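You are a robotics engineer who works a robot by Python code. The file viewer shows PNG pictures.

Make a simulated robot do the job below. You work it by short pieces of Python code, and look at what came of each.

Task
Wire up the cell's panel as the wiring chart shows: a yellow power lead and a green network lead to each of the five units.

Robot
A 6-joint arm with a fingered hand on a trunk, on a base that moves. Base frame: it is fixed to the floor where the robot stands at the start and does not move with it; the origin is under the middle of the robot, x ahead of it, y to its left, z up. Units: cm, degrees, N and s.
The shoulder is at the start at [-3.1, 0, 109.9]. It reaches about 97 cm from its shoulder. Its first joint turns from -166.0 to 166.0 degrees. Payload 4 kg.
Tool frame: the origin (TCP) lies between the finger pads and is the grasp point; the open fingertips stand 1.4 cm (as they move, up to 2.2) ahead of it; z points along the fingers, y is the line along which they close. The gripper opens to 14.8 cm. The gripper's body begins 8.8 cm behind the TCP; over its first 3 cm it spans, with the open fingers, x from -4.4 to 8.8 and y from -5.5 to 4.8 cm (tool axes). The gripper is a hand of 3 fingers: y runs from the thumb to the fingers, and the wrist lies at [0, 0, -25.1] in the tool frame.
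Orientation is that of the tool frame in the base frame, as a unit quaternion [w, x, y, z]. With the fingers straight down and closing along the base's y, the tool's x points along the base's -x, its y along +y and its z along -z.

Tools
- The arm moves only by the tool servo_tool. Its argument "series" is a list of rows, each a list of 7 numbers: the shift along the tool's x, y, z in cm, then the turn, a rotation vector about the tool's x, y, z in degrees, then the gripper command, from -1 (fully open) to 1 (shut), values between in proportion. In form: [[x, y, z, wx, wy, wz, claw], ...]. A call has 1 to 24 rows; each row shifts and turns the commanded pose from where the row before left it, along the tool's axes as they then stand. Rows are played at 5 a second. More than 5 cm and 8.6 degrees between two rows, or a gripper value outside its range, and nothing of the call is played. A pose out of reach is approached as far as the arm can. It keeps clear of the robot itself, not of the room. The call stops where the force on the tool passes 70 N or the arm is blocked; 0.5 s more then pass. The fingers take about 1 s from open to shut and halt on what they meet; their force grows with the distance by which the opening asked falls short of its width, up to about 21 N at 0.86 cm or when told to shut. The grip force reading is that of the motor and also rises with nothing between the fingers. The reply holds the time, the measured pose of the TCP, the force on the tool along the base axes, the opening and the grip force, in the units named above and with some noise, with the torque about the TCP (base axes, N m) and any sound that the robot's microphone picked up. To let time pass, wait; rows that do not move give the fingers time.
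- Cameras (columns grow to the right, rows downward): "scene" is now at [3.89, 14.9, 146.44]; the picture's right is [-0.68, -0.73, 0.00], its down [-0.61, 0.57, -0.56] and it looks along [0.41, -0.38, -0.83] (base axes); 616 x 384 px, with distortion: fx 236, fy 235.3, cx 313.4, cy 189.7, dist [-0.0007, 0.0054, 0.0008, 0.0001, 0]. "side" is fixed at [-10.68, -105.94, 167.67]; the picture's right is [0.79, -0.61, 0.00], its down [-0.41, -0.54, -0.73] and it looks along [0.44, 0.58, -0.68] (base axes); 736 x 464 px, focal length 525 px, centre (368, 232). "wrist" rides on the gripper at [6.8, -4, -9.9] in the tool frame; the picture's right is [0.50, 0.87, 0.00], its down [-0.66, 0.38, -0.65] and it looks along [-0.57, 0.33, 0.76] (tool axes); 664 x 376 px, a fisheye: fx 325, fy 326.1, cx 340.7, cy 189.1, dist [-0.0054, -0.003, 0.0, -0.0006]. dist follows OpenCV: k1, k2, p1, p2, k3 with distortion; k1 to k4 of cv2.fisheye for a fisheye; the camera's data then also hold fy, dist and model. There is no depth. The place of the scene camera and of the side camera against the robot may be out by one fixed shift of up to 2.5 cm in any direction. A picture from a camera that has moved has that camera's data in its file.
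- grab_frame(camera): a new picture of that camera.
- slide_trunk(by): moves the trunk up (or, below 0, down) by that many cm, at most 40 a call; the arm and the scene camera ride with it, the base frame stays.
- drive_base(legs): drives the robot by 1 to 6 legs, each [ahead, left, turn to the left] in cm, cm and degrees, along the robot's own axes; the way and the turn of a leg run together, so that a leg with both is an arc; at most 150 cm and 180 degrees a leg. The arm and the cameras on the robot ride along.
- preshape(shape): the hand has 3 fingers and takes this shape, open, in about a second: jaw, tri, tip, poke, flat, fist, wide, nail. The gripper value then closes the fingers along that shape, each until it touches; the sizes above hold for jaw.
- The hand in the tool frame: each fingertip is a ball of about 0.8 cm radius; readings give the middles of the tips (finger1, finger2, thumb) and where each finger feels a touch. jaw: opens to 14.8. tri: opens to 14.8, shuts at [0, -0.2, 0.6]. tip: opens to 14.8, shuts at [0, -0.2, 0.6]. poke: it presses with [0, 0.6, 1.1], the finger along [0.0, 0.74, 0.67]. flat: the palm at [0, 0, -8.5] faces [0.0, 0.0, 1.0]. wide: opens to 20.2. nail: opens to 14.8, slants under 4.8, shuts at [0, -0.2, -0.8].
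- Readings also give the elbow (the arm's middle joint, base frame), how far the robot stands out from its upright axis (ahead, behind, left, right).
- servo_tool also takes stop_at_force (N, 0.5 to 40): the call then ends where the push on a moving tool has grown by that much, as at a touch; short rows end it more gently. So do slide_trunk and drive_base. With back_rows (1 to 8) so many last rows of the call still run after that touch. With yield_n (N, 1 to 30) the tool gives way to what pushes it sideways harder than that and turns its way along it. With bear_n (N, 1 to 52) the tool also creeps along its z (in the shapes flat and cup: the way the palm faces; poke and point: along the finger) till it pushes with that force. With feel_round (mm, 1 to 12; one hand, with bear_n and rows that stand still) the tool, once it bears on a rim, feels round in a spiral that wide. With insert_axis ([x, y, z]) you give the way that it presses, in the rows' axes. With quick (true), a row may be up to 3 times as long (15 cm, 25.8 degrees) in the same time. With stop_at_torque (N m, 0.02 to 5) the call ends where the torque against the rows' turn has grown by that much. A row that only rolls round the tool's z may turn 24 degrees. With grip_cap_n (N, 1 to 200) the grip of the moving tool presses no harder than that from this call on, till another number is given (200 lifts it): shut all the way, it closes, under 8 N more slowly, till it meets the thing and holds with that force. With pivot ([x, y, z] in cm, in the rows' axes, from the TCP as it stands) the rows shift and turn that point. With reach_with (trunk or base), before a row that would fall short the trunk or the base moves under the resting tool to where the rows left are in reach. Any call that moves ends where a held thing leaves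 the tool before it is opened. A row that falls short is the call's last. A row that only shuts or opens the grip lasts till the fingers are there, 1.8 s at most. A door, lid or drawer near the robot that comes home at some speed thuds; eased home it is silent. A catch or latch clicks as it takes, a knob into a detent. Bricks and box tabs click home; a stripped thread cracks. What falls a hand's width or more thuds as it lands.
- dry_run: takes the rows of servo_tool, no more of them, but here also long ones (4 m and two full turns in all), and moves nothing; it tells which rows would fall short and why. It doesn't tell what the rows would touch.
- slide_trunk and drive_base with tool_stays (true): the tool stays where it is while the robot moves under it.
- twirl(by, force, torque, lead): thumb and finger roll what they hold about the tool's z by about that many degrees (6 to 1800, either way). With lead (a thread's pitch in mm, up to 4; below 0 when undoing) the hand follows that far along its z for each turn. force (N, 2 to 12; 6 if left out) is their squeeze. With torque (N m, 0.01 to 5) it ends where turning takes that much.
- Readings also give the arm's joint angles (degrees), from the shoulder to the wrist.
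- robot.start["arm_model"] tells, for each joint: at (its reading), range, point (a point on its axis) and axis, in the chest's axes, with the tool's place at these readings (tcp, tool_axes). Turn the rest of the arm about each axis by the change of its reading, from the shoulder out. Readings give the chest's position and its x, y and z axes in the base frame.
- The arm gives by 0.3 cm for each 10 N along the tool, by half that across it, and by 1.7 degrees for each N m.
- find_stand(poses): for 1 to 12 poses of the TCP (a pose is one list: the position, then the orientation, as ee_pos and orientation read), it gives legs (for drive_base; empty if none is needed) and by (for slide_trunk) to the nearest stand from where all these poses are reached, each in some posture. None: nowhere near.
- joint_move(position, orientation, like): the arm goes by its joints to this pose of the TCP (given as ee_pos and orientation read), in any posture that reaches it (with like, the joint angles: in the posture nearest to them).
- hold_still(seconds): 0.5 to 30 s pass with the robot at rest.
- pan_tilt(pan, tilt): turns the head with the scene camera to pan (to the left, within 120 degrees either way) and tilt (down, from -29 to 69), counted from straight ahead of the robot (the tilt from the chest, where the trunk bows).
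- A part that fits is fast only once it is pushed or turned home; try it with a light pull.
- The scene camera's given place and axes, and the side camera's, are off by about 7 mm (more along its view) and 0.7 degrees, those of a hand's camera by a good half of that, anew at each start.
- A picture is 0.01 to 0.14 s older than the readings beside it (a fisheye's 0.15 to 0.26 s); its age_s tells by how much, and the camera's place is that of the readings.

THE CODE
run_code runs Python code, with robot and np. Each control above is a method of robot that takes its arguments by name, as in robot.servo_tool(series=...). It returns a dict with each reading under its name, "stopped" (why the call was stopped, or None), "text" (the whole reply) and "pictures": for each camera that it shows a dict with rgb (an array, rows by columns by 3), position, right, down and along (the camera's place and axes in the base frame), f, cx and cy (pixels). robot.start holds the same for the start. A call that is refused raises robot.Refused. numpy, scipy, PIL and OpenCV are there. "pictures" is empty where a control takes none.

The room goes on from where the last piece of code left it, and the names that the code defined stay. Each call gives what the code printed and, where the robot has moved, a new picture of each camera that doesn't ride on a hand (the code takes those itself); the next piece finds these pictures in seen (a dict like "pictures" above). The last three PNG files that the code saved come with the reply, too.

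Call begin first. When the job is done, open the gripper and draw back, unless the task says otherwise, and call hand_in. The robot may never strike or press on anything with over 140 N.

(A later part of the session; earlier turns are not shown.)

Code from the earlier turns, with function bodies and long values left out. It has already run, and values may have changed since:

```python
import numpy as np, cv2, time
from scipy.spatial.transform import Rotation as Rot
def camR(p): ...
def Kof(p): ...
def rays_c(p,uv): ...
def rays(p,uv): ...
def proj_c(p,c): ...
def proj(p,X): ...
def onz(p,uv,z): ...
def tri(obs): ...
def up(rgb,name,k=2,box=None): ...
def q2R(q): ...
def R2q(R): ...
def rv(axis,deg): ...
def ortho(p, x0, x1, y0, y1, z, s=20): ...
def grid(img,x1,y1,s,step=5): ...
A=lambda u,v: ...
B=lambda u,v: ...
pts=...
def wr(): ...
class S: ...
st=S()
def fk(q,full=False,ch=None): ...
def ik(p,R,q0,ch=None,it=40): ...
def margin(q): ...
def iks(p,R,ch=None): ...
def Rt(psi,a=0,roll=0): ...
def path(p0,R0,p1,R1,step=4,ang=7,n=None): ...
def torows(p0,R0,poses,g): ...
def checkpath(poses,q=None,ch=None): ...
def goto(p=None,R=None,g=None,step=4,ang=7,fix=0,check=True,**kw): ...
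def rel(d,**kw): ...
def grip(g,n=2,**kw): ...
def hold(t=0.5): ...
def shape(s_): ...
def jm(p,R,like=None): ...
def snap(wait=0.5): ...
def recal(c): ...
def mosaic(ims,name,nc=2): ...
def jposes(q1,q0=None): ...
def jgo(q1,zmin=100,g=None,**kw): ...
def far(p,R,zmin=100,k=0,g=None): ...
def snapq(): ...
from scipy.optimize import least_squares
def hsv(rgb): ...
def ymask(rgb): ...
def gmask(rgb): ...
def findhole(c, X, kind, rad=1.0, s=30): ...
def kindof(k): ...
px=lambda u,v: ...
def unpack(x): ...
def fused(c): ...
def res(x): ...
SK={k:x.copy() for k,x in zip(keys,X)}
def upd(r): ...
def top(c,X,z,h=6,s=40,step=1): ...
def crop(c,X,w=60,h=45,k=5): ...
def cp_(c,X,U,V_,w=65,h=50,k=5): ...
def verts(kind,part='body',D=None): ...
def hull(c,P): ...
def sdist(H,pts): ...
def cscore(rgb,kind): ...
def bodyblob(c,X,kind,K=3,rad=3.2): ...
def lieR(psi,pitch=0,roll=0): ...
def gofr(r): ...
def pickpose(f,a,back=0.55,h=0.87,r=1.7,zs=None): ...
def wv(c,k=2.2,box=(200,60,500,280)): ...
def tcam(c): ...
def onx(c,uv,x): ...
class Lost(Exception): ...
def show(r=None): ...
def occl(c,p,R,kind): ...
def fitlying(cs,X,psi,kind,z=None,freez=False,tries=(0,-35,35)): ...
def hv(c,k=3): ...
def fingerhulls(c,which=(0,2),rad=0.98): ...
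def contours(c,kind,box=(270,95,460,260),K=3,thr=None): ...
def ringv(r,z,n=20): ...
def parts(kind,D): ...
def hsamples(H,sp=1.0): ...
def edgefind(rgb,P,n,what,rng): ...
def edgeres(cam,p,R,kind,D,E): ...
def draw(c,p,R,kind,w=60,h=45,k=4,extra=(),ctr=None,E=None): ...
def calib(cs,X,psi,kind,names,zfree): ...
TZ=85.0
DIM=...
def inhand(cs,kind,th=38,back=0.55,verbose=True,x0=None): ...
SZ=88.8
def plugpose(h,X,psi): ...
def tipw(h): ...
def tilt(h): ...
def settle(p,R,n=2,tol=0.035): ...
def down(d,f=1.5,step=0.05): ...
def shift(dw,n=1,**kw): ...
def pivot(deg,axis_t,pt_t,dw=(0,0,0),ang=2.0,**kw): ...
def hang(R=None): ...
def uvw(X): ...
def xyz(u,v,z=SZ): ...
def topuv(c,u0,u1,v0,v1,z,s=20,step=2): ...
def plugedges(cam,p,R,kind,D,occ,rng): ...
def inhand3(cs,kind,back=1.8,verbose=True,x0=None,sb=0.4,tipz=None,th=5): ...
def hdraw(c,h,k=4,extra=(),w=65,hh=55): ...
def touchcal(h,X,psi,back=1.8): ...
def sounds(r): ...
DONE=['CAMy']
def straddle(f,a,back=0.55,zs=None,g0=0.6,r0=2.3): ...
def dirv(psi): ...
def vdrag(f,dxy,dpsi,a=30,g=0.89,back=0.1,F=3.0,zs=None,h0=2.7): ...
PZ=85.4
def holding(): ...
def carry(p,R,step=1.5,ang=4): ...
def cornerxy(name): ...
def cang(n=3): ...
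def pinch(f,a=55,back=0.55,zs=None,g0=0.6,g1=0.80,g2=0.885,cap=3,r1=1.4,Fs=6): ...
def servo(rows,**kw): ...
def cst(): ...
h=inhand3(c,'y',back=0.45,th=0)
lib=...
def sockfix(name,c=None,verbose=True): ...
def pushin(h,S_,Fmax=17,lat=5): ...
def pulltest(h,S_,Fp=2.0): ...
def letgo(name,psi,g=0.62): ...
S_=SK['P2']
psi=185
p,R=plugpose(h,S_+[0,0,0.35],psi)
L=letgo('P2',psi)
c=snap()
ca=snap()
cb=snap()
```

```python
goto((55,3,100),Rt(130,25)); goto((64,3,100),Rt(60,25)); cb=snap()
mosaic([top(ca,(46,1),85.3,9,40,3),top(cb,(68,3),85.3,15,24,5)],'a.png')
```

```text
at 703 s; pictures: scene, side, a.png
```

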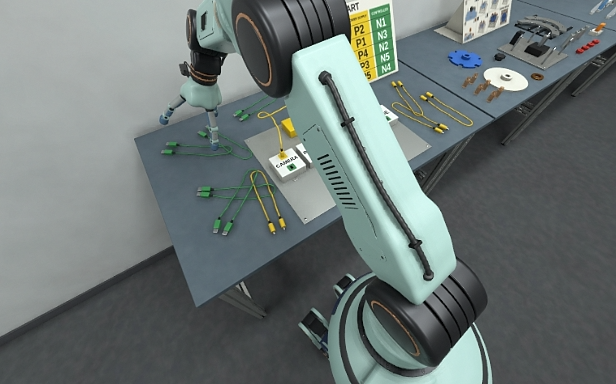

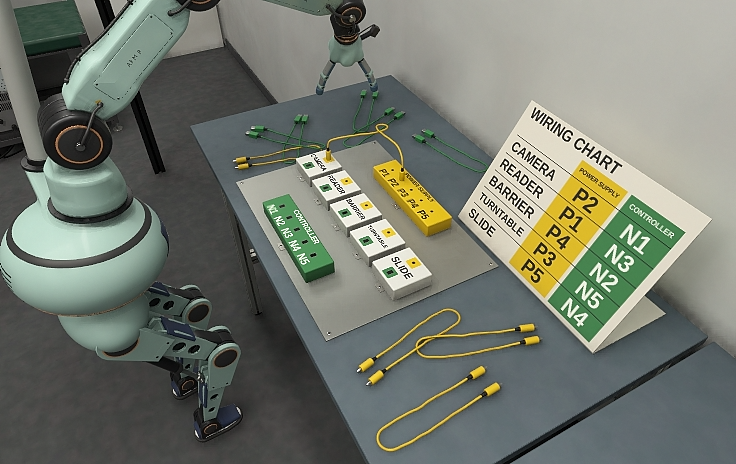

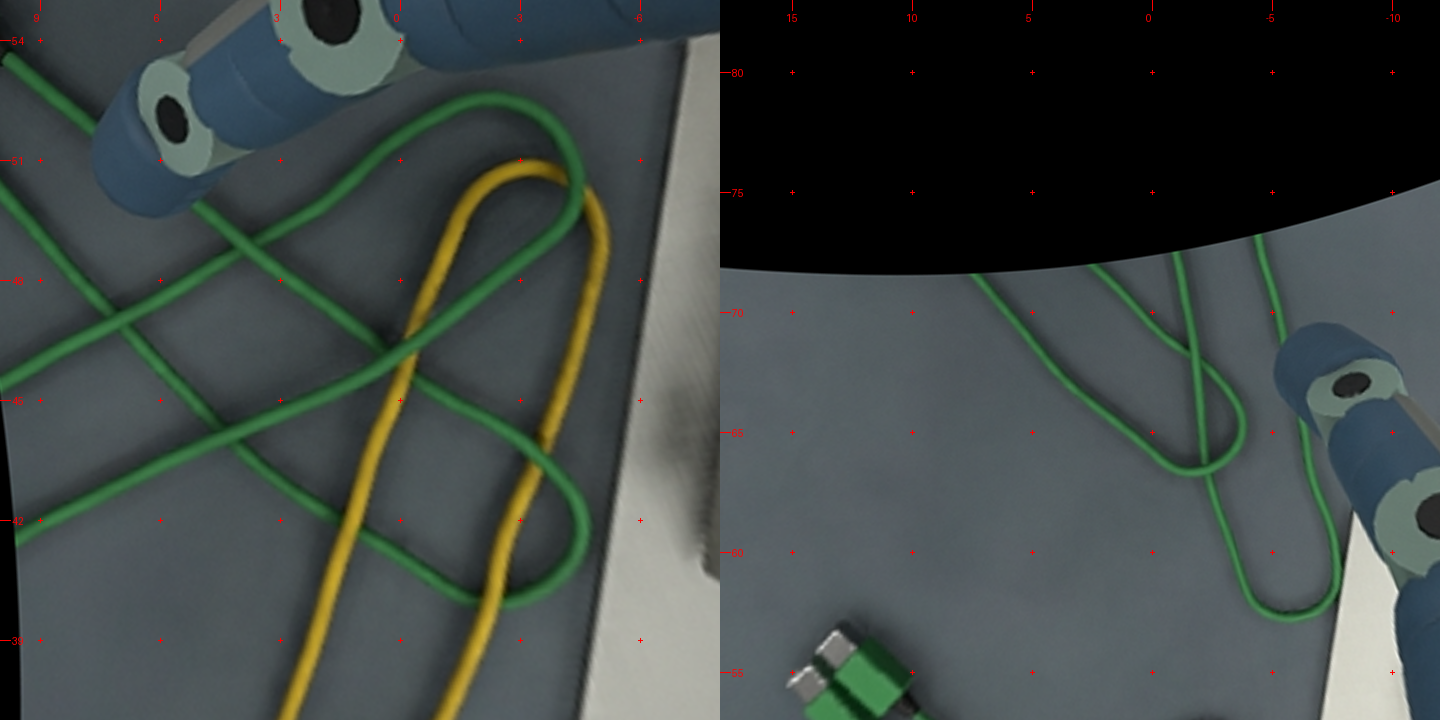

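```python
lib=r'''
def locate(X,psi,kind,zs=None,g=0.0,a=30,dz=6.5,tries=(0,-25,25)):
    z0=zs or TZ; goto((X[0],X[1],z0+dz),Rt(psi,a),g=g); c=snap()
    f=fitlying(c,X,psi,kind,z=z0+DIM[kind]['h']/2,tries=tries); print('plug',f['x'][:3],'err %.2f %.2f'%(f['err'],f['e90'])); return f,c
def cstate(C,b,L=None):
    c=snap(); mt=(c['tips'][0]+c['tips'][1])/2; w=st.p+st.R@mt-C; Fb=np.array(st.r['mean force'])@b; t=st.r.get('touch') or [None]*3
    print('out %.2f side %.2f z %.2f Fb %.1f Fz %.1f'%(w@b,np.cross(b,w)[2],w[2]+SZ-PZ,Fb,st.r['mean force'][2]),[x is not None for x in t],st.r['grip_width'])
    if L is not None: L.append(hv(c,2))
    return c,w@b,np.cross(b,w)[2],Fb
def tocorner(name,th,zc=93):
    C,psi=cornerxy(name); b=dirv(psi)
    carry(np.r_[(C+4.5*b)[:2],zc],Rt(psi,-(th-5)),1.0,3); carry(np.r_[(C+4.0*b)[:2],90.5],Rt(psi,-(th-5)),0.8,3)
def cornerpress(name,kind,th=40,h=None):
    C,psi=cornerxy(name); b=dirv(psi); side=np.array([-b[1],b[0],0]); L=[]
    c=snap(); h=h or inhand(c,kind,th); L.append(hdraw(c,h,2,[C],85,75))
    m=(c['tips'][0]+c['tips'][1])/2; pc=h['p']+h['R'][:,2]*((m-h['p'])@h['R'][:,2]); dt=(h['tip']-pc)@h['R'][:,2]
    th=np.degrees(np.arctan2(-h['R'][1,2],h['R'][2,2])); tl=th-4; R=Rt(psi,-tl); rad=DIM[kind]['h']/2
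    if h['err']>0.8 or not 15<th<62: mosaic(L,'a.png',1); raise Exception('odd in-hand fit')
    zp=min(PZ+dt+0.2,SZ-0.35) if dt<2.85 else PZ+dt+0.1
    Wp=np.r_[(C+(rad+0.55)*b)[:2],zp]; print('pinch height',zp-PZ,'dt',dt)
    try:
        goto(Wp+b*1.5-R@pc,R,step=1); goto(Wp-R@pc,R,step=0.5); settle(Wp-R@pc,R)
        shift(-b*0.55,8,stop_at_force=2); cstate(C,b,L)
        for k in range(2):
            pivot(tl/2,[1,0,0],pc,-b*0.06); c,o,sd,Fb=cstate(C,b,L)
        goal=0.1 if kind=='y' else -0.18
        for k in range(9):
            if not holding() and not st.r.get('touch'): raise Lost('lost at corner')
            shift(-b*min(0.22,o-goal+0.08)-side*np.clip(sd,-.15,.15)*0.6,3); c,o,sd,Fb=cstate(C,b)
            if o<goal+0.03 or Fb>6.5: break
        L.append(hv(c,2))
        if o>goal+0.3: raise Exception('not in far enough')
        shift(b*0.08); grip(1.0,2,grip_cap_n=8); hold(); grip(1.0,2,grip_cap_n=21); hold()
        shift(b*1.0+[0,0,0.4],3); shift([0,0,5.5],4); c=snap(); show(); h=inhand3(c,kind,back=dt-DIM[kind]['L']/2-DIM[kind]['pl'],th=0)
        L.append(hdraw(c,h,2,[],85,75))
    finally: mosaic(L,'a.png',3)
    return h
'''
open('lib25.py','w').write(lib); exec(lib)
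goto((50,3,100),Rt(130,20),g=0); goto((34,4,98),Rt(164,25))
f,c=locate((31.1,4.6),164,'y'); c2=pinch(f,48,0.55,g0=0.7,Fs=4); h=inhand(c2,'y',42)
mosaic([draw(c,f['p'],f['R'],'y',65,55,4),hdraw(c2,h)],'a.png')
```

```text
plug [ 31.04   4.66 162.82] err 0.16 0.47
touch dz -0.02 1 [[1.81, 1.61, 1.16], [-1.94, 1.64, 1.1], None]
p [31.41  4.47 86.75] F [0.17, 0.17, 0.08] w 1.71 gf 2.8 tips [[1.31, 0.77, 0.45], [-1.29, 0.62, 0.48], [0.04, -1.4, 0.5]] {'touch': [[0.55, 0.79, 0.62], [-0.58, 0.64, 0.55], None]} 
seated after 4 finger height 0.85
p [31.52  4.53 86.48] F [1.52, -0.84, 4.44] w 1.77 gf 3.0 tips [[1.33, 0.5, 0.36], [-1.26, 0.48, 0.44], [0.04, -1.4, 0.5]] {'touch': [[1.21, 0.87, 0.64], [-1.0, 0.82, 0.72], None]} 
contact angle 12.941140600308287
p [31.44  4.54 87.54] F [0.05, -0.44, 0.12] w 1.73 gf 3.0 tips [[1.27, 0.64, 0.49], [-1.29, 0.56, 0.42], [0.04, -1.4, 0.5]] {'touch': [[0.76, 0.68, 0.56], [-0.54, 0.73, 0.43], None]} 
inhand tip [ 0.02 -1.05  2.79] ang [42.9  0.7  0. ] fing [ 0.   -0.38 -0.59] n [70, 15, 12] err 0.21
at 732 s; pictures: scene, side, a.png
```

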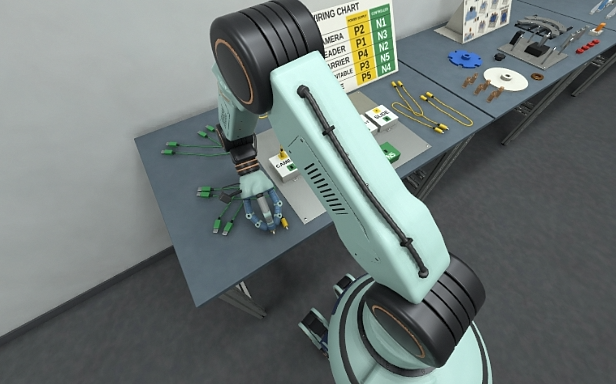

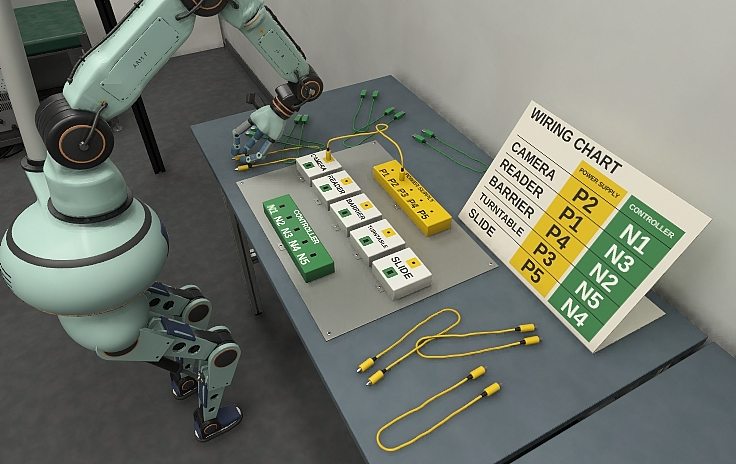

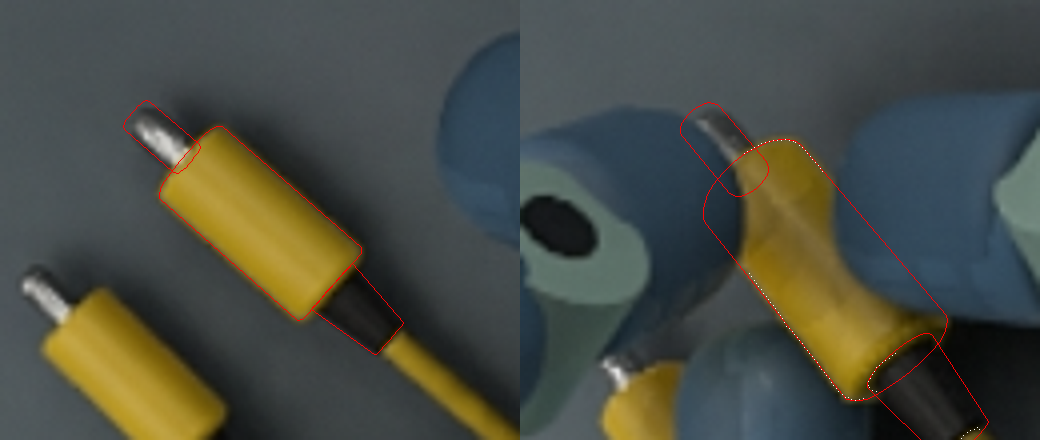

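```python
carry((33,4,92),Rt(150,25),0.8,3); carry((37,0,94),Rt(126,-15),0.8,3); print(cang(1))
tocorner('CAM_FL',43); h=cornerpress('CAM_FL','y',43)
```

```text
13.529852342241833
(false loss in row 4)
inhand tip [ 0.02 -1.53  2.25] ang [58.6  0.2  0. ] fing [ 0.   -0.45 -0.52] n [73, 34, 6] err 0.26
pinch height 2.967990424158131 dt 2.767990424158124
Traceback (most recent call last):
  File "code70", line 3, in <module>
    tocorner('CAM_FL',43); h=cornerpress('CAM_FL','y',43)
                             ~~~~~~~~~~~^^^^^^^^^^^^^^^^^
Exception: path infeasible m=-2.9 jump=10.3 q=[ -21.81   30.12    0.    138.12 -101.68   56.98  174.92]
at 745 s; pictures: scene, side, a.png
```

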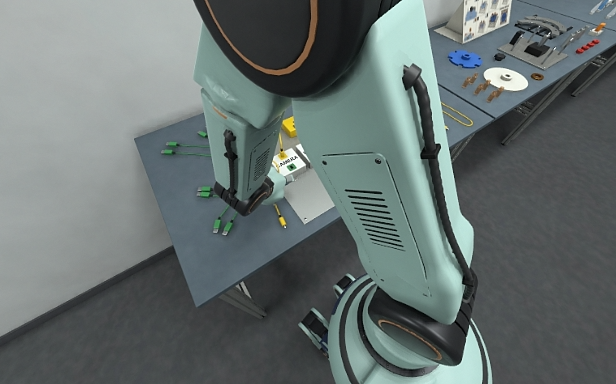

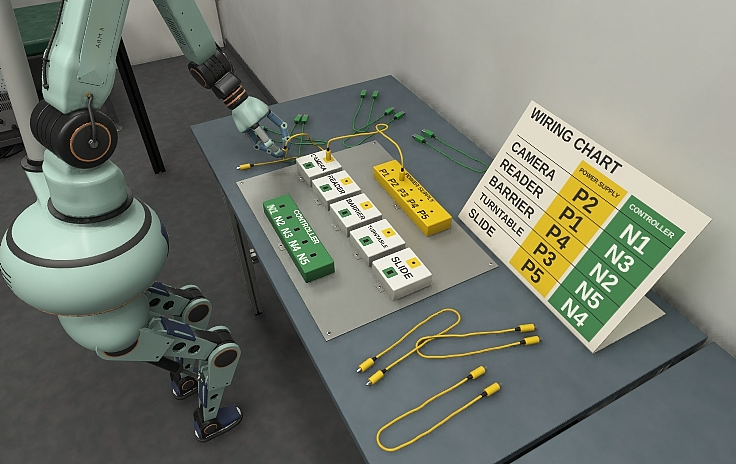

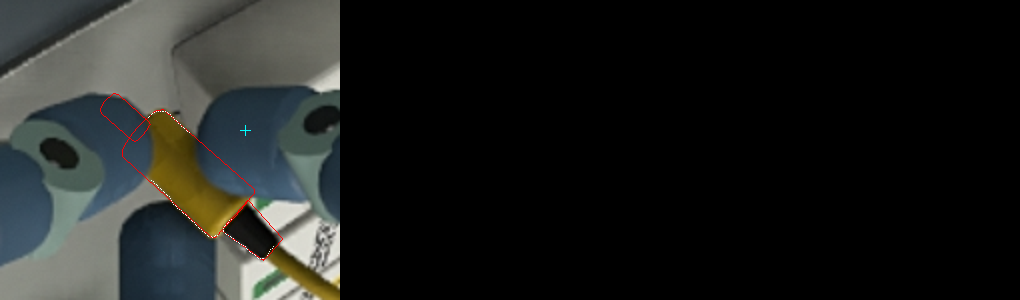

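```python
src=open('lib25.py').read().replace("tl=th-4;","tl=min(th-4,44);").replace("15<th<62","15<th<68").replace("PZ+dt+0.2,SZ-0.35","PZ+dt+0.12,SZ-0.35")
open('lib25.py','w').write(src); exec(src)
h=cornerpress('CAM_FL','y',55)
```

```text
inhand tip [ 0.01 -1.52  2.26] ang [58.4  0.1  0. ] fing [ 0.   -0.45 -0.52] n [73, 34, 7] err 0.29
pinch height 2.8883695444195183 dt 2.768369544419508
out 0.95 side -0.10 z 3.00 Fb 2.1 Fz -0.2 [True, True, False] 1.73
out 0.91 side -0.03 z 3.11 Fb 0.3 Fz -0.5 [True, True, False] 1.73
out 0.87 side -0.08 z 3.22 Fb 0.8 Fz -0.2 [True, True, False] 1.11
out 0.70 side -0.01 z 3.07 Fb 3.1 Fz -0.1 [True, True, False] 0.84
out 0.28 side -0.03 z 3.06 Fb 1.4 Fz -0.5 [True, True, True] 0.84
out 0.18 side 0.04 z 3.17 Fb 2.0 Fz -0.1 [True, True, True] 0.99
out 0.14 side 0.07 z 3.05 Fb 5.0 Fz 0.2 [True, True, True] 0.7
out 0.06 side 0.06 z 3.03 Fb 6.5 Fz 0.4 [True, True, True] 0.95
p [40.03 -6.13 94.95] F [0.03, -0.08, -0.06] w 0.99 gf 21.1 tips [[0.89, 0.46, 0.48], [-1.1, 0.58, 0.48], [0.04, -1.23, 0.51]] {'touch': [[0.36, 0.24, 0.51], [-0.57, 0.32, 0.57], [-0.09, -0.81, 0.54]]} 
inhand3 tip [-0.06 -0.08  3.64] ang [0.1 1.7 0. ] fing [ 0.09  0.01 -0.91] n [31, 38, 17] err 0.56
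at 777 s; pictures: scene, side, a.png
```

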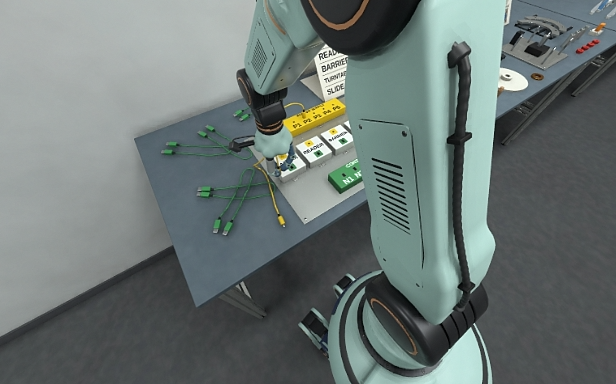

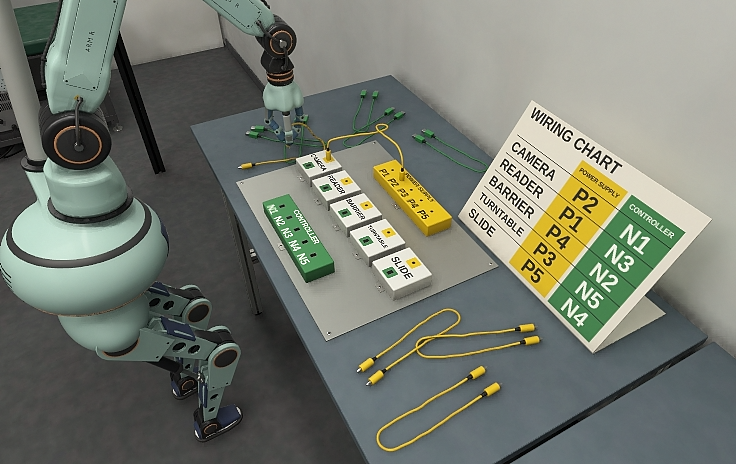

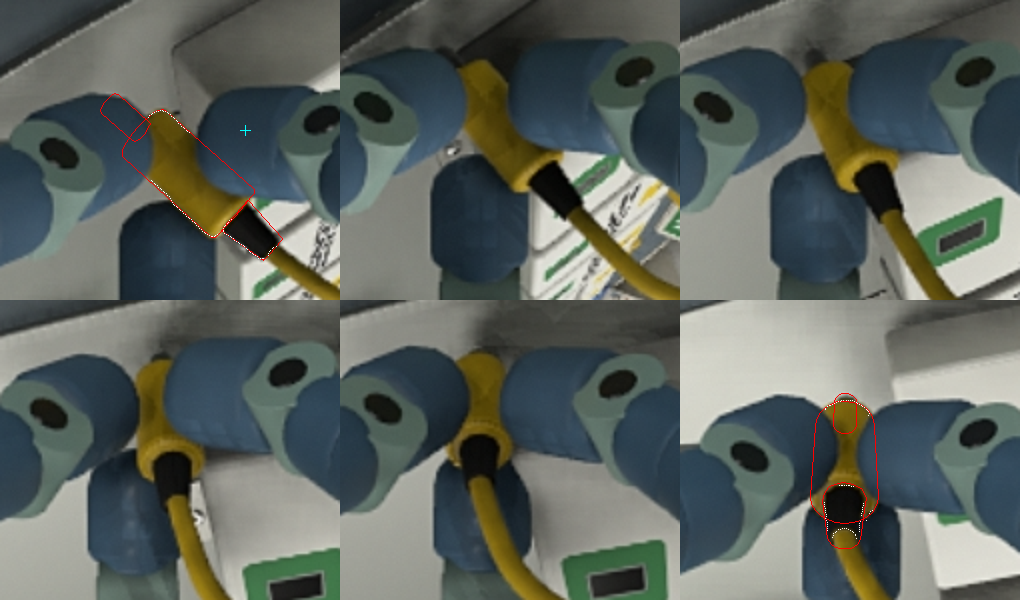

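```python
lib=r'''
def ext(box=(170,0,520,260),k=2):
    return up(robot.grab_frame(camera='side')['pictures']['side']['rgb'],None,k,box)
'''
open('lib26.py','w').write(lib); exec(lib)
L=[]
for p in [(41,-3,105),(41,-1,115),(40,0,124)]:
    carry(p,Rt(135,0),1.5); hold(); print(st.r['mean force']); L.append(ext((190,0,420,220),2.2))
mosaic(L,'a.png',3)
```

```text
[-0.05, -0.04, -0.38]
[-0.24, -0.09, -0.51]
[-0.35, 0.2, -0.51]
at 784 s; pictures: scene, side, a.png
```

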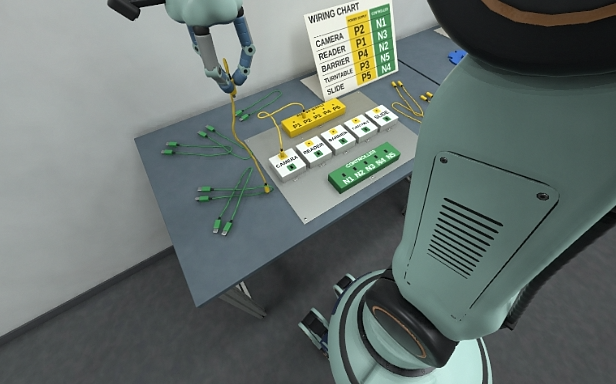

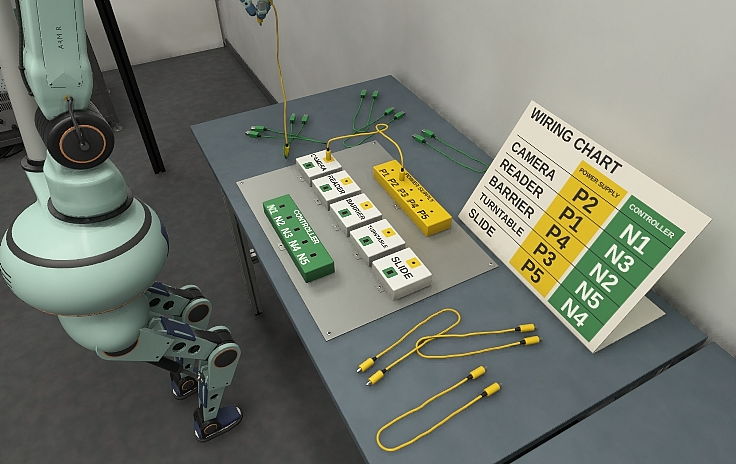

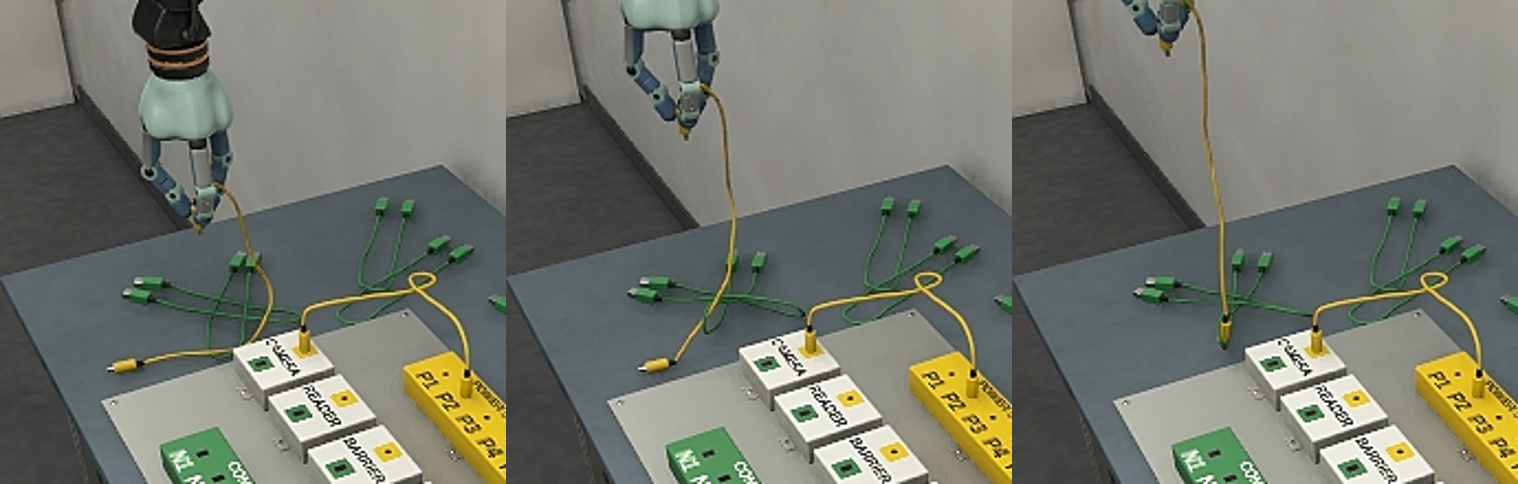

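```python
lib=r'''
def camfit(cam,pairs):
    def mk(x):
        d=dict(cam); d['position']=cam['position']+x[:3]; M=Rot.from_rotvec(x[3:]).as_matrix()@camR(cam); d['right'],d['down'],d['along']=M.T; return d
    s_=least_squares(lambda x:np.r_[(proj(mk(x),[X for X,_ in pairs])-[u for _,u in pairs]).ravel()/0.4,x[:3]/1.5,x[3:]/0.012],np.zeros(6))
    return mk(s_.x),s_.x
def sidecam():
    c=dict(robot.grab_frame(camera='side')['pictures']['side']); c.update({k:SIDE[k] for k in('position','right','down','along')}); return c
def scenecam():
    c=dict(robot.grab_frame(camera='scene')['pictures']['scene']); M=camR(c)@SCN_dR; c['position']=c['position']+SCN_dp; c['right'],c['down'],c['along']=M.T; return c
'''
open('lib27.py','w').write(lib); exec(lib)
nm={'P1':'P1','P5':'P5','N1':'N1','N5':'N5','camY':'CAMy','camG':'CAMg','slY':'SLIy','slG':'SLIg'}
sc=robot.start['pictures']['scene']; sd=robot.start['pictures']['side']
SIDE,x=camfit(sd,[(SK[v],(170+pts[k][1][0]/2.5-.5,60+pts[k][1][1]/2.5-.5)) for k,v in nm.items()]); print(x)
SCN,x=camfit(sc,[(SK[v],(130+pts[k][0][0]/4-.5,pts[k][0][1]/4-.5)) for k,v in nm.items()]); print(x); SCN_dp=x[:3]; SCN_dR=camR(sc).T@camR(SCN)
carry((38,1,128),Rt(135,0),1.0); hold(2)
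a_,b_=sidecam(),scenecam()
mosaic([up(a_['rgb'],None,4,(220,90,360,190)),up(b_['rgb'],None,4,(190,130,330,230))],'a.png')
```

```text
[ 0.03 -0.57 -1.16 -0.    0.    0.01]
[-0.75  0.1   0.07  0.    0.01 -0.  ]
at 788 s; pictures: scene, side, a.png
```

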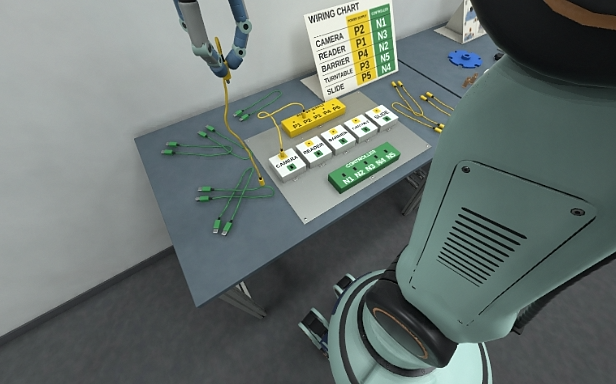

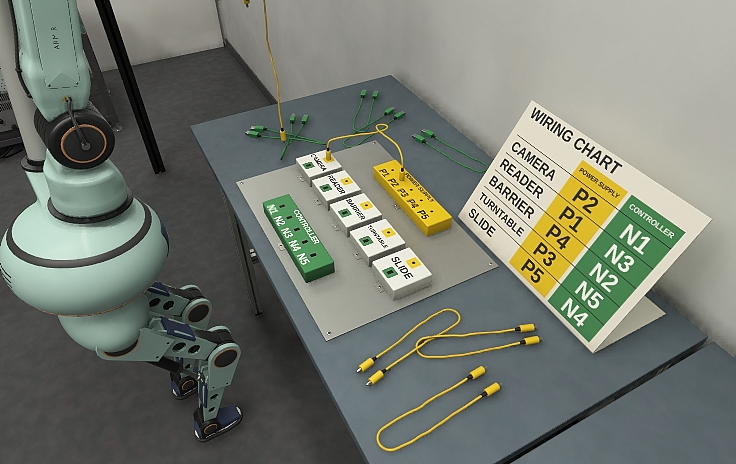

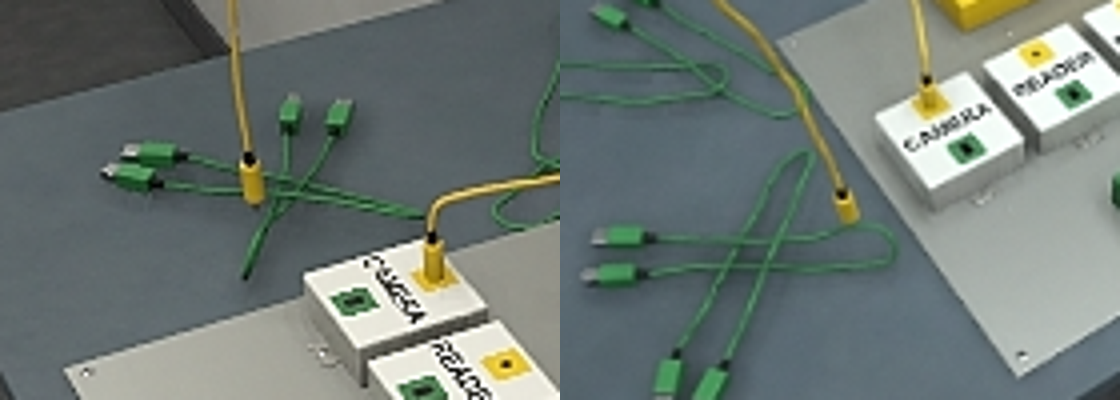

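```python
Xh,e=tri([(a_,(220+253/4-.5,90+184/4-.5)),(b_,(190+287/4-.5,130+208/4-.5))]); off=Xh-[0,0,2.25]-st.p; print(Xh,e,off)
lib=r'''
def laydown(T,goal,off,R1=None,zend=100,zs=None):
    # T: where the hanging tip shall land; goal: xy over which the hand ends
    T=np.array([T[0],T[1],zs or TZ]); carry(T-off+[0,0,3],st.R,1.0); hold(2); carry(T-off+[0,0,0.1],st.R,0.7)
    p0=st.p.copy(); R0=st.R.copy(); R1=R0 if R1 is None else R1; G=np.array([goal[0],goal[1],zend]); d=G-p0; D=np.linalg.norm(d[:2]); Ln=-off[2]; ps=[]; n=24
    w=Rot.from_matrix(R0.T@R1).as_rotvec()
    for k in range(1,n+1):
        s_=k/n; ps.append((p0+np.r_[d[:2]*(np.sin(s_*np.pi/2)*.6+.4*s_),d[2]*s_],R0@Rot.from_rotvec(w*s_).as_matrix()))
    m,j,q=checkpath(ps)
    if m<0 or j>35: raise Exception('laydown infeasible')
    servo(torows(p0,R0,ps,st.g))
'''
open('lib28.py','w').write(lib); exec(lib)
S_=SK['REAy']; psi=170
laydown((31,3),S_[:2]+[-2,1],off,Rt(psi,0),99)
c=snap(); h=inhand3(c,'y',back=0.9,th=0,x0=h['x'])
mosaic([ext((190,60,420,280),2),hdraw(c,h,4,[S_]).resize((460,440))],'a.png')
```

```text
[41.44 -0.85 91.88] [0.02 0.02] [  3.42  -1.94 -38.36]
inhand3 tip [-0.06 -0.03  3.63] ang [-0.9  1.6  0. ] fing [ 0.06  0.02 -0.92] n [28, 34, 17] err 0.32
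at 800 s; pictures: scene, side, a.png
```

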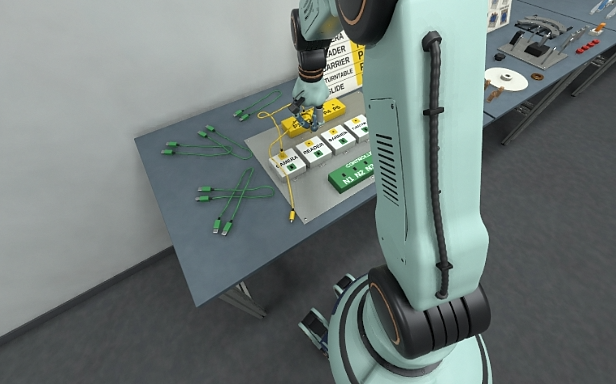

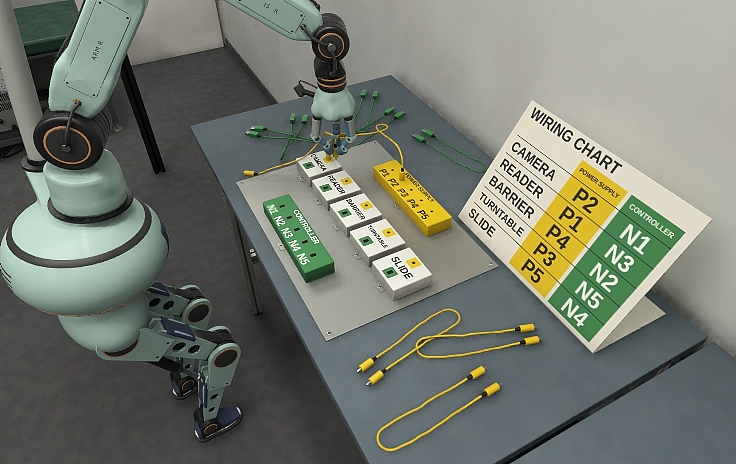

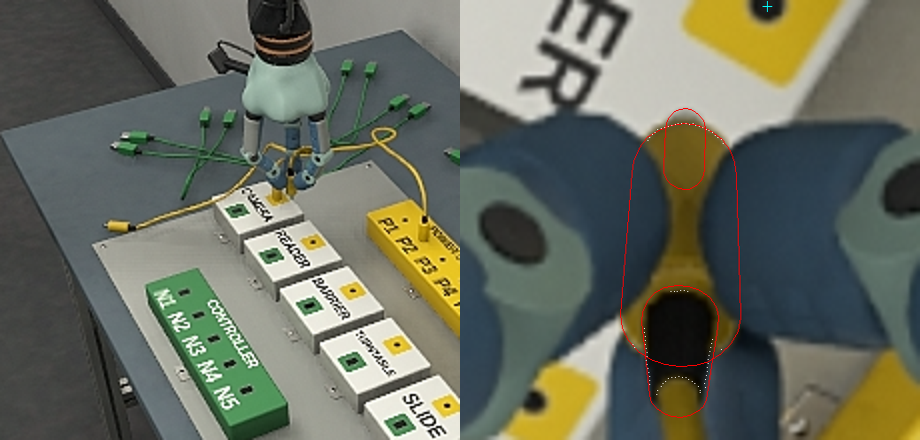

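```python
lib=r'''
def insert(name,psi,h,refit=True):
    S_=SK[name].copy(); kind=kindof(name); L=[]
    try:
        p,R=plugpose(h,S_+[0,0,2.2],psi); carry(p,R,1.5,4); d,c=sockfix(name)
        if d is not None and np.linalg.norm(d)<0.35: S_=S_+0.7*d
        L.append(hdraw(c,h,3,[SK[name]]))
        p,R=plugpose(h,S_+[0,0,0.35],psi); goto(p,R,step=0.6); settle(p,R)
        ok,z=pushin(h,S_); L.append(hdraw(snap(),h,3,[S_]))
        if not ok: print('NO SNAP'); return False
        if not pulltest(h,S_): print('PULL TEST FAILED'); return False
        L+=[x.resize((390,330)) for x in letgo(name,psi)]; DONE.append(name); return True
    finally: mosaic(L,'a.png',4)
def retreat(z=106,g=0.3):
    goto(st.p+[0,0,4],g=g,step=2); goto((st.p[0],st.p[1],z),step=2,stop_at_force=3); hold(); print('retreat',st.p,st.r['mean force'])
'''
open('lib29.py','w').write(lib); exec(lib)
if insert('REAy',170,h): retreat()
```

```text
socket seen off by [-0.11  0.    0.  ]
first contact [ 0.01  0.01 -0.21] [0.17, -0.98, 0.11]
heard snap
[(-0.17, 1.9), (-0.36, 2.2), (-0.36, 3.7), (-0.43, 4.8), (-0.49, 5.2), (-0.5, 6.3), (-0.55, 7.2), (-0.59, 8.2), (-0.67, 9.4), (-0.74, 11.3), (-0.74, 11.4), (-1.07, 8.8), (-1.06, 9.1), (-1.06, 12.6)] F [1.71, 1.1, 12.55] ['snap']
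pull [-0.24, -0.2, -2.4] rise 0.05
retreat [ 45.68 -22.83 105.98] [0.25, 0.16, -0.16]
at 835 s; pictures: scene, side, a.png
```

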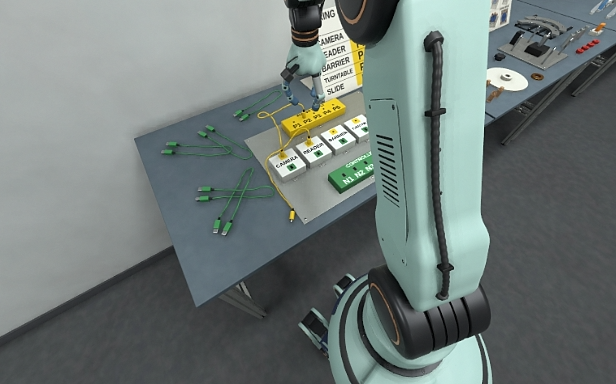

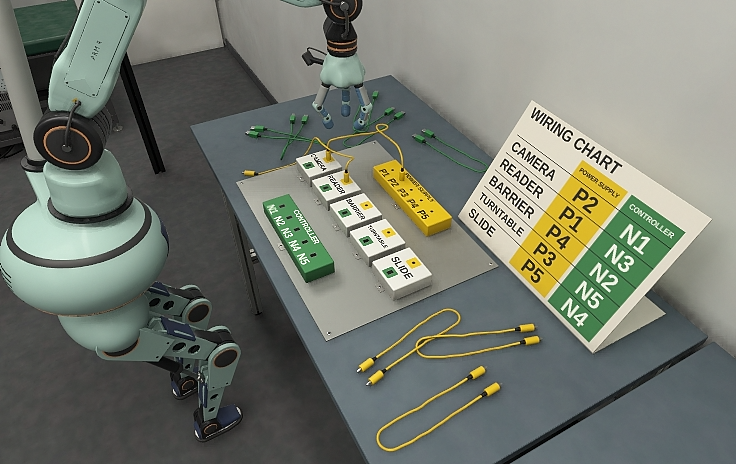

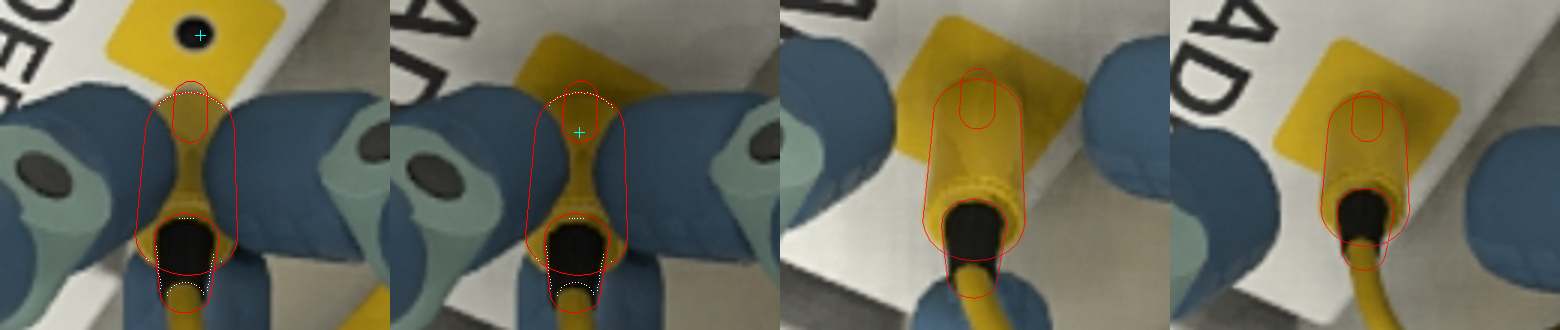

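```python
goto((43,-10,106),Rt(171,15),g=-1); ca=snap()
goto((30,-1,100),Rt(150,25),g=0); f,c=locate((29,-1.5),150,'y')
mosaic([ca['rgb'],c['rgb']],'a.png'); mosaic([top(c,f['p'],85.6,6,40,1),draw(c,f['p'],f['R'],'y',60,60,4)],'b.png')
```

```text
plug [ 30.13  -1.93 131.81] err 0.19 0.71
at 840 s; pictures: scene, side, a.png, b.png
```

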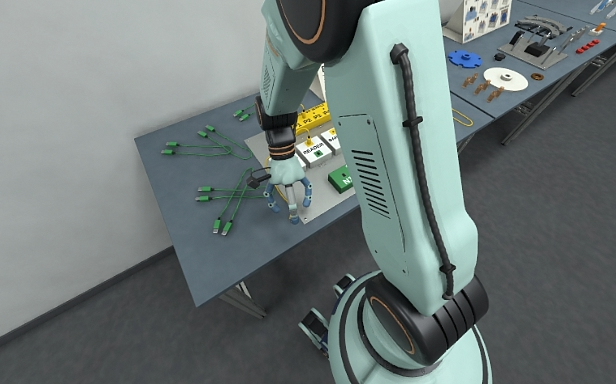

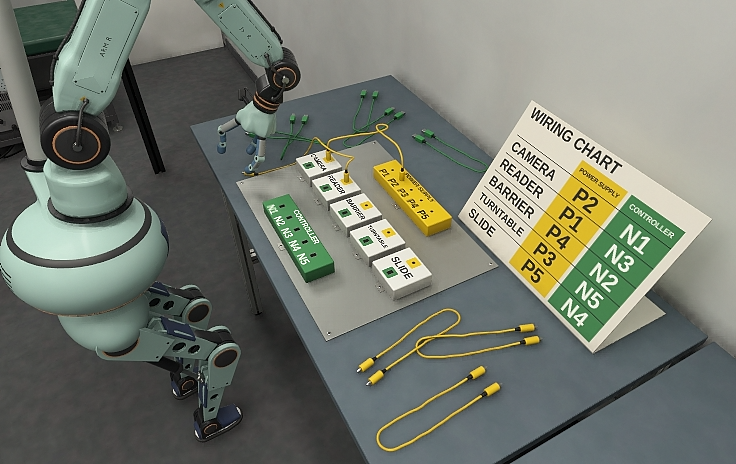

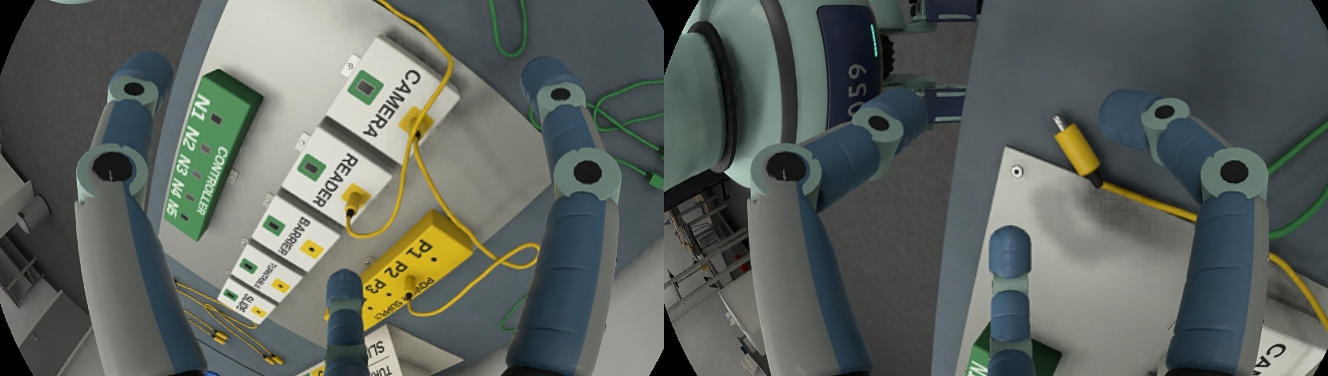

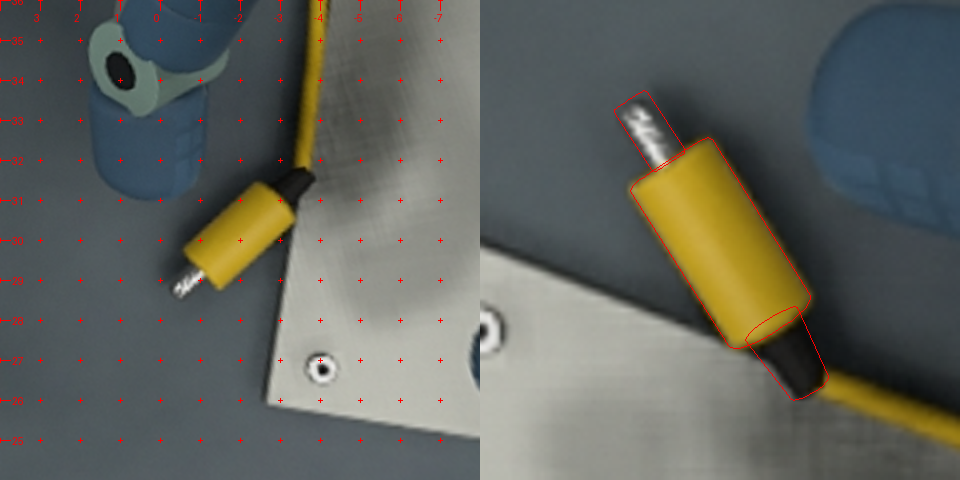

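```python
L=vdrag(f,(1.0,4.0),10)
f,c=locate((31,2),142,'y')
mosaic(L+[top(c,f['p'],85.6,6,42.5,1).crop((0,30,510,480))],'a.png',3)
```

```text
p [29.96 -1.83 87.18] F [1.21, 0.36, 4.04] w 0.62 gf 0.0 tips [[0.96, 0.66, 0.52], [-1.04, 0.66, 0.61], [0.06, -1.23, 0.59]] {'touch': [[0.54, 0.84, 1.05], [-0.46, 0.71, 0.94], None]} 
finger height 1.33
p [30.86  2.04 87.12] F [-0.12, -1.54, 3.77] w 0.72 gf 0.0 tips [[0.96, 0.66, 0.52], [-1.1, 0.65, 0.62], [0.06, -1.23, 0.59]] {'touch': [[0.53, 0.61, 0.86], [-0.49, 0.82, 0.89], None]} 
plug [ 30.27   0.56 152.01] err 0.15 0.45
at 860 s; pictures: scene, side, a.png
```

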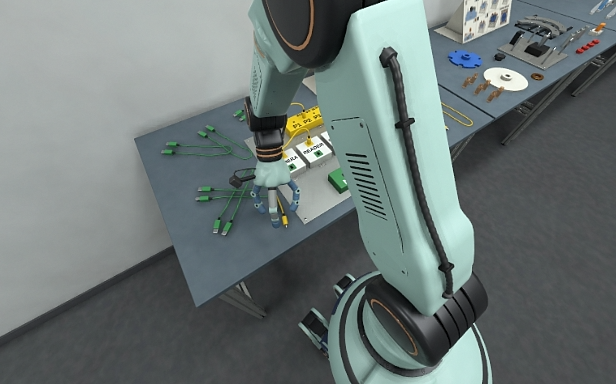

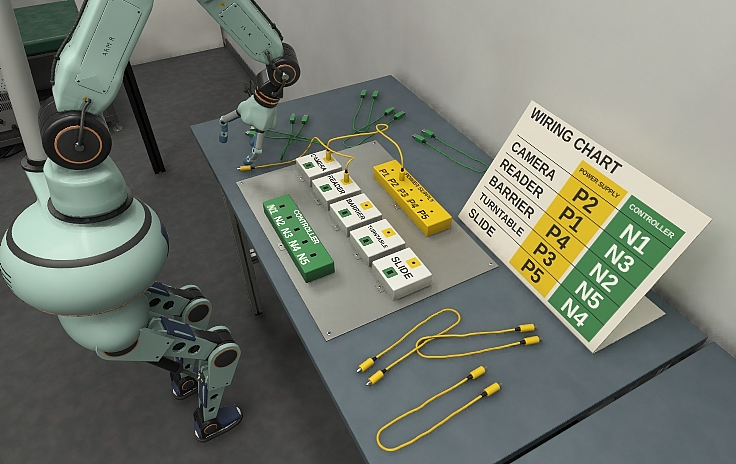

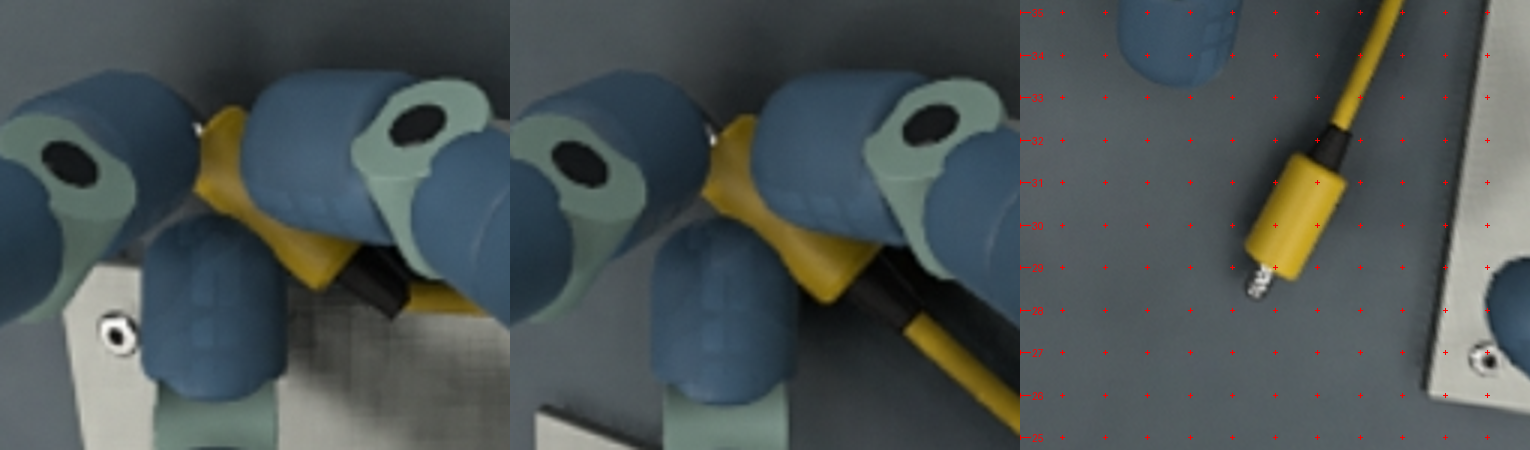

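```python
c2=pinch(f,46,0.5,g0=0.66,Fs=4); h=inhand(c2,'y',44)
carry((32,1,92),Rt(145,25),0.8,3); carry((36,-1,94),Rt(126,-15),0.8,3); print(cang(1))
tocorner('CAM_FL',45); h=cornerpress('CAM_FL','y',50)
```

```text
touch dz -0.04 0 [None, [-1.52, 1.46, 1.38], None]
p [30.63  0.39 86.7 ] F [-0.12, 0.39, -0.15] w 1.49 gf 2.9 tips [[1.23, 0.65, 0.52], [-1.25, 0.48, 0.56], [0.0, -1.12, 0.4]] {'touch': [[0.61, 0.7, 0.61], [-0.59, 0.72, 0.62], None]} 
seated after 4 finger height 0.79
p [30.59  0.31 86.44] F [0.97, -0.13, 5.5] w 1.47 gf 3.3 tips [[1.25, 0.42, 0.54], [-1.31, 0.46, 0.41], [-0.05, -1.21, 0.44]] {'touch': [[1.05, 0.8, 0.7], [-1.11, 0.71, 0.87], [0.03, -0.72, 0.89]]} 
(false loss in row 4)
contact angle 6.547294613290645
p [30.53  0.3  86.94] F [0.31, 0.01, -0.74] w 1.46 gf 2.4 tips [[1.19, 0.58, 0.62], [-1.29, 0.59, 0.44], [-0.05, -1.21, 0.44]] {'touch': [[0.6, 0.68, 0.61], [-0.56, 0.71, 0.55], None]} 
inhand tip [-0.01 -1.17  2.56] ang [47.1  0.9  0. ] fing [ 0.   -0.29 -0.42] n [62, 15, 10] err 0.23
5.043631034691445
inhand tip [ 0.05 -1.41  2.28] ang [55.3  2.3  0. ] fing [ 0.01 -0.3  -0.39] n [62, 37, 8] err 0.17
pinch height 2.756019386505244 dt 2.6360193865052417
(false loss in row 3)
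out 1.00 side -0.11 z 2.72 Fb 0.3 Fz -0.5 [True, True, False] 1.46
out 0.95 side -0.04 z 2.89 Fb 1.1 Fz -0.7 [True, True, False] 1.46
out 0.89 side -0.05 z 2.98 Fb 1.0 Fz -0.6 [True, True, False] 1.46
out 0.66 side -0.10 z 3.02 Fb 2.0 Fz 0.1 [True, True, False] 1.46
out 0.44 side -0.12 z 3.00 Fb 1.2 Fz -0.3 [True, True, True] 1.47
out 0.31 side -0.00 z 2.99 Fb 1.7 Fz -0.0 [True, True, True] 1.46
out 0.16 side -0.03 z 3.06 Fb 3.3 Fz 0.5 [True, True, True] 1.38
out 0.14 side 0.03 z 3.04 Fb 4.7 Fz 0.6 [True, True, True] 1.38
out 0.01 side 0.10 z 3.01 Fb 6.3 Fz 0.5 [True, True, True] 1.5
p [40.04 -6.3  94.69] F [-0.45, 0.05, -0.35] w 1.36 gf 21.2 tips [[1.04, 0.34, 0.4], [-0.84, 0.27, 0.26], [-0.06, -1.4, 0.55]] {'touch': [[0.67, 0.05, 0.41], [-0.42, 0.0, 0.27], [0.14, -0.89, 0.5]]} 
inhand3 tip [ 0.17 -0.1   3.51] ang [-1.5  2.4  0. ] fing [ 0.   -0.08 -0.87] n [36, 50, 18] err 0.45
at 918 s; pictures: scene, side, a.png
```

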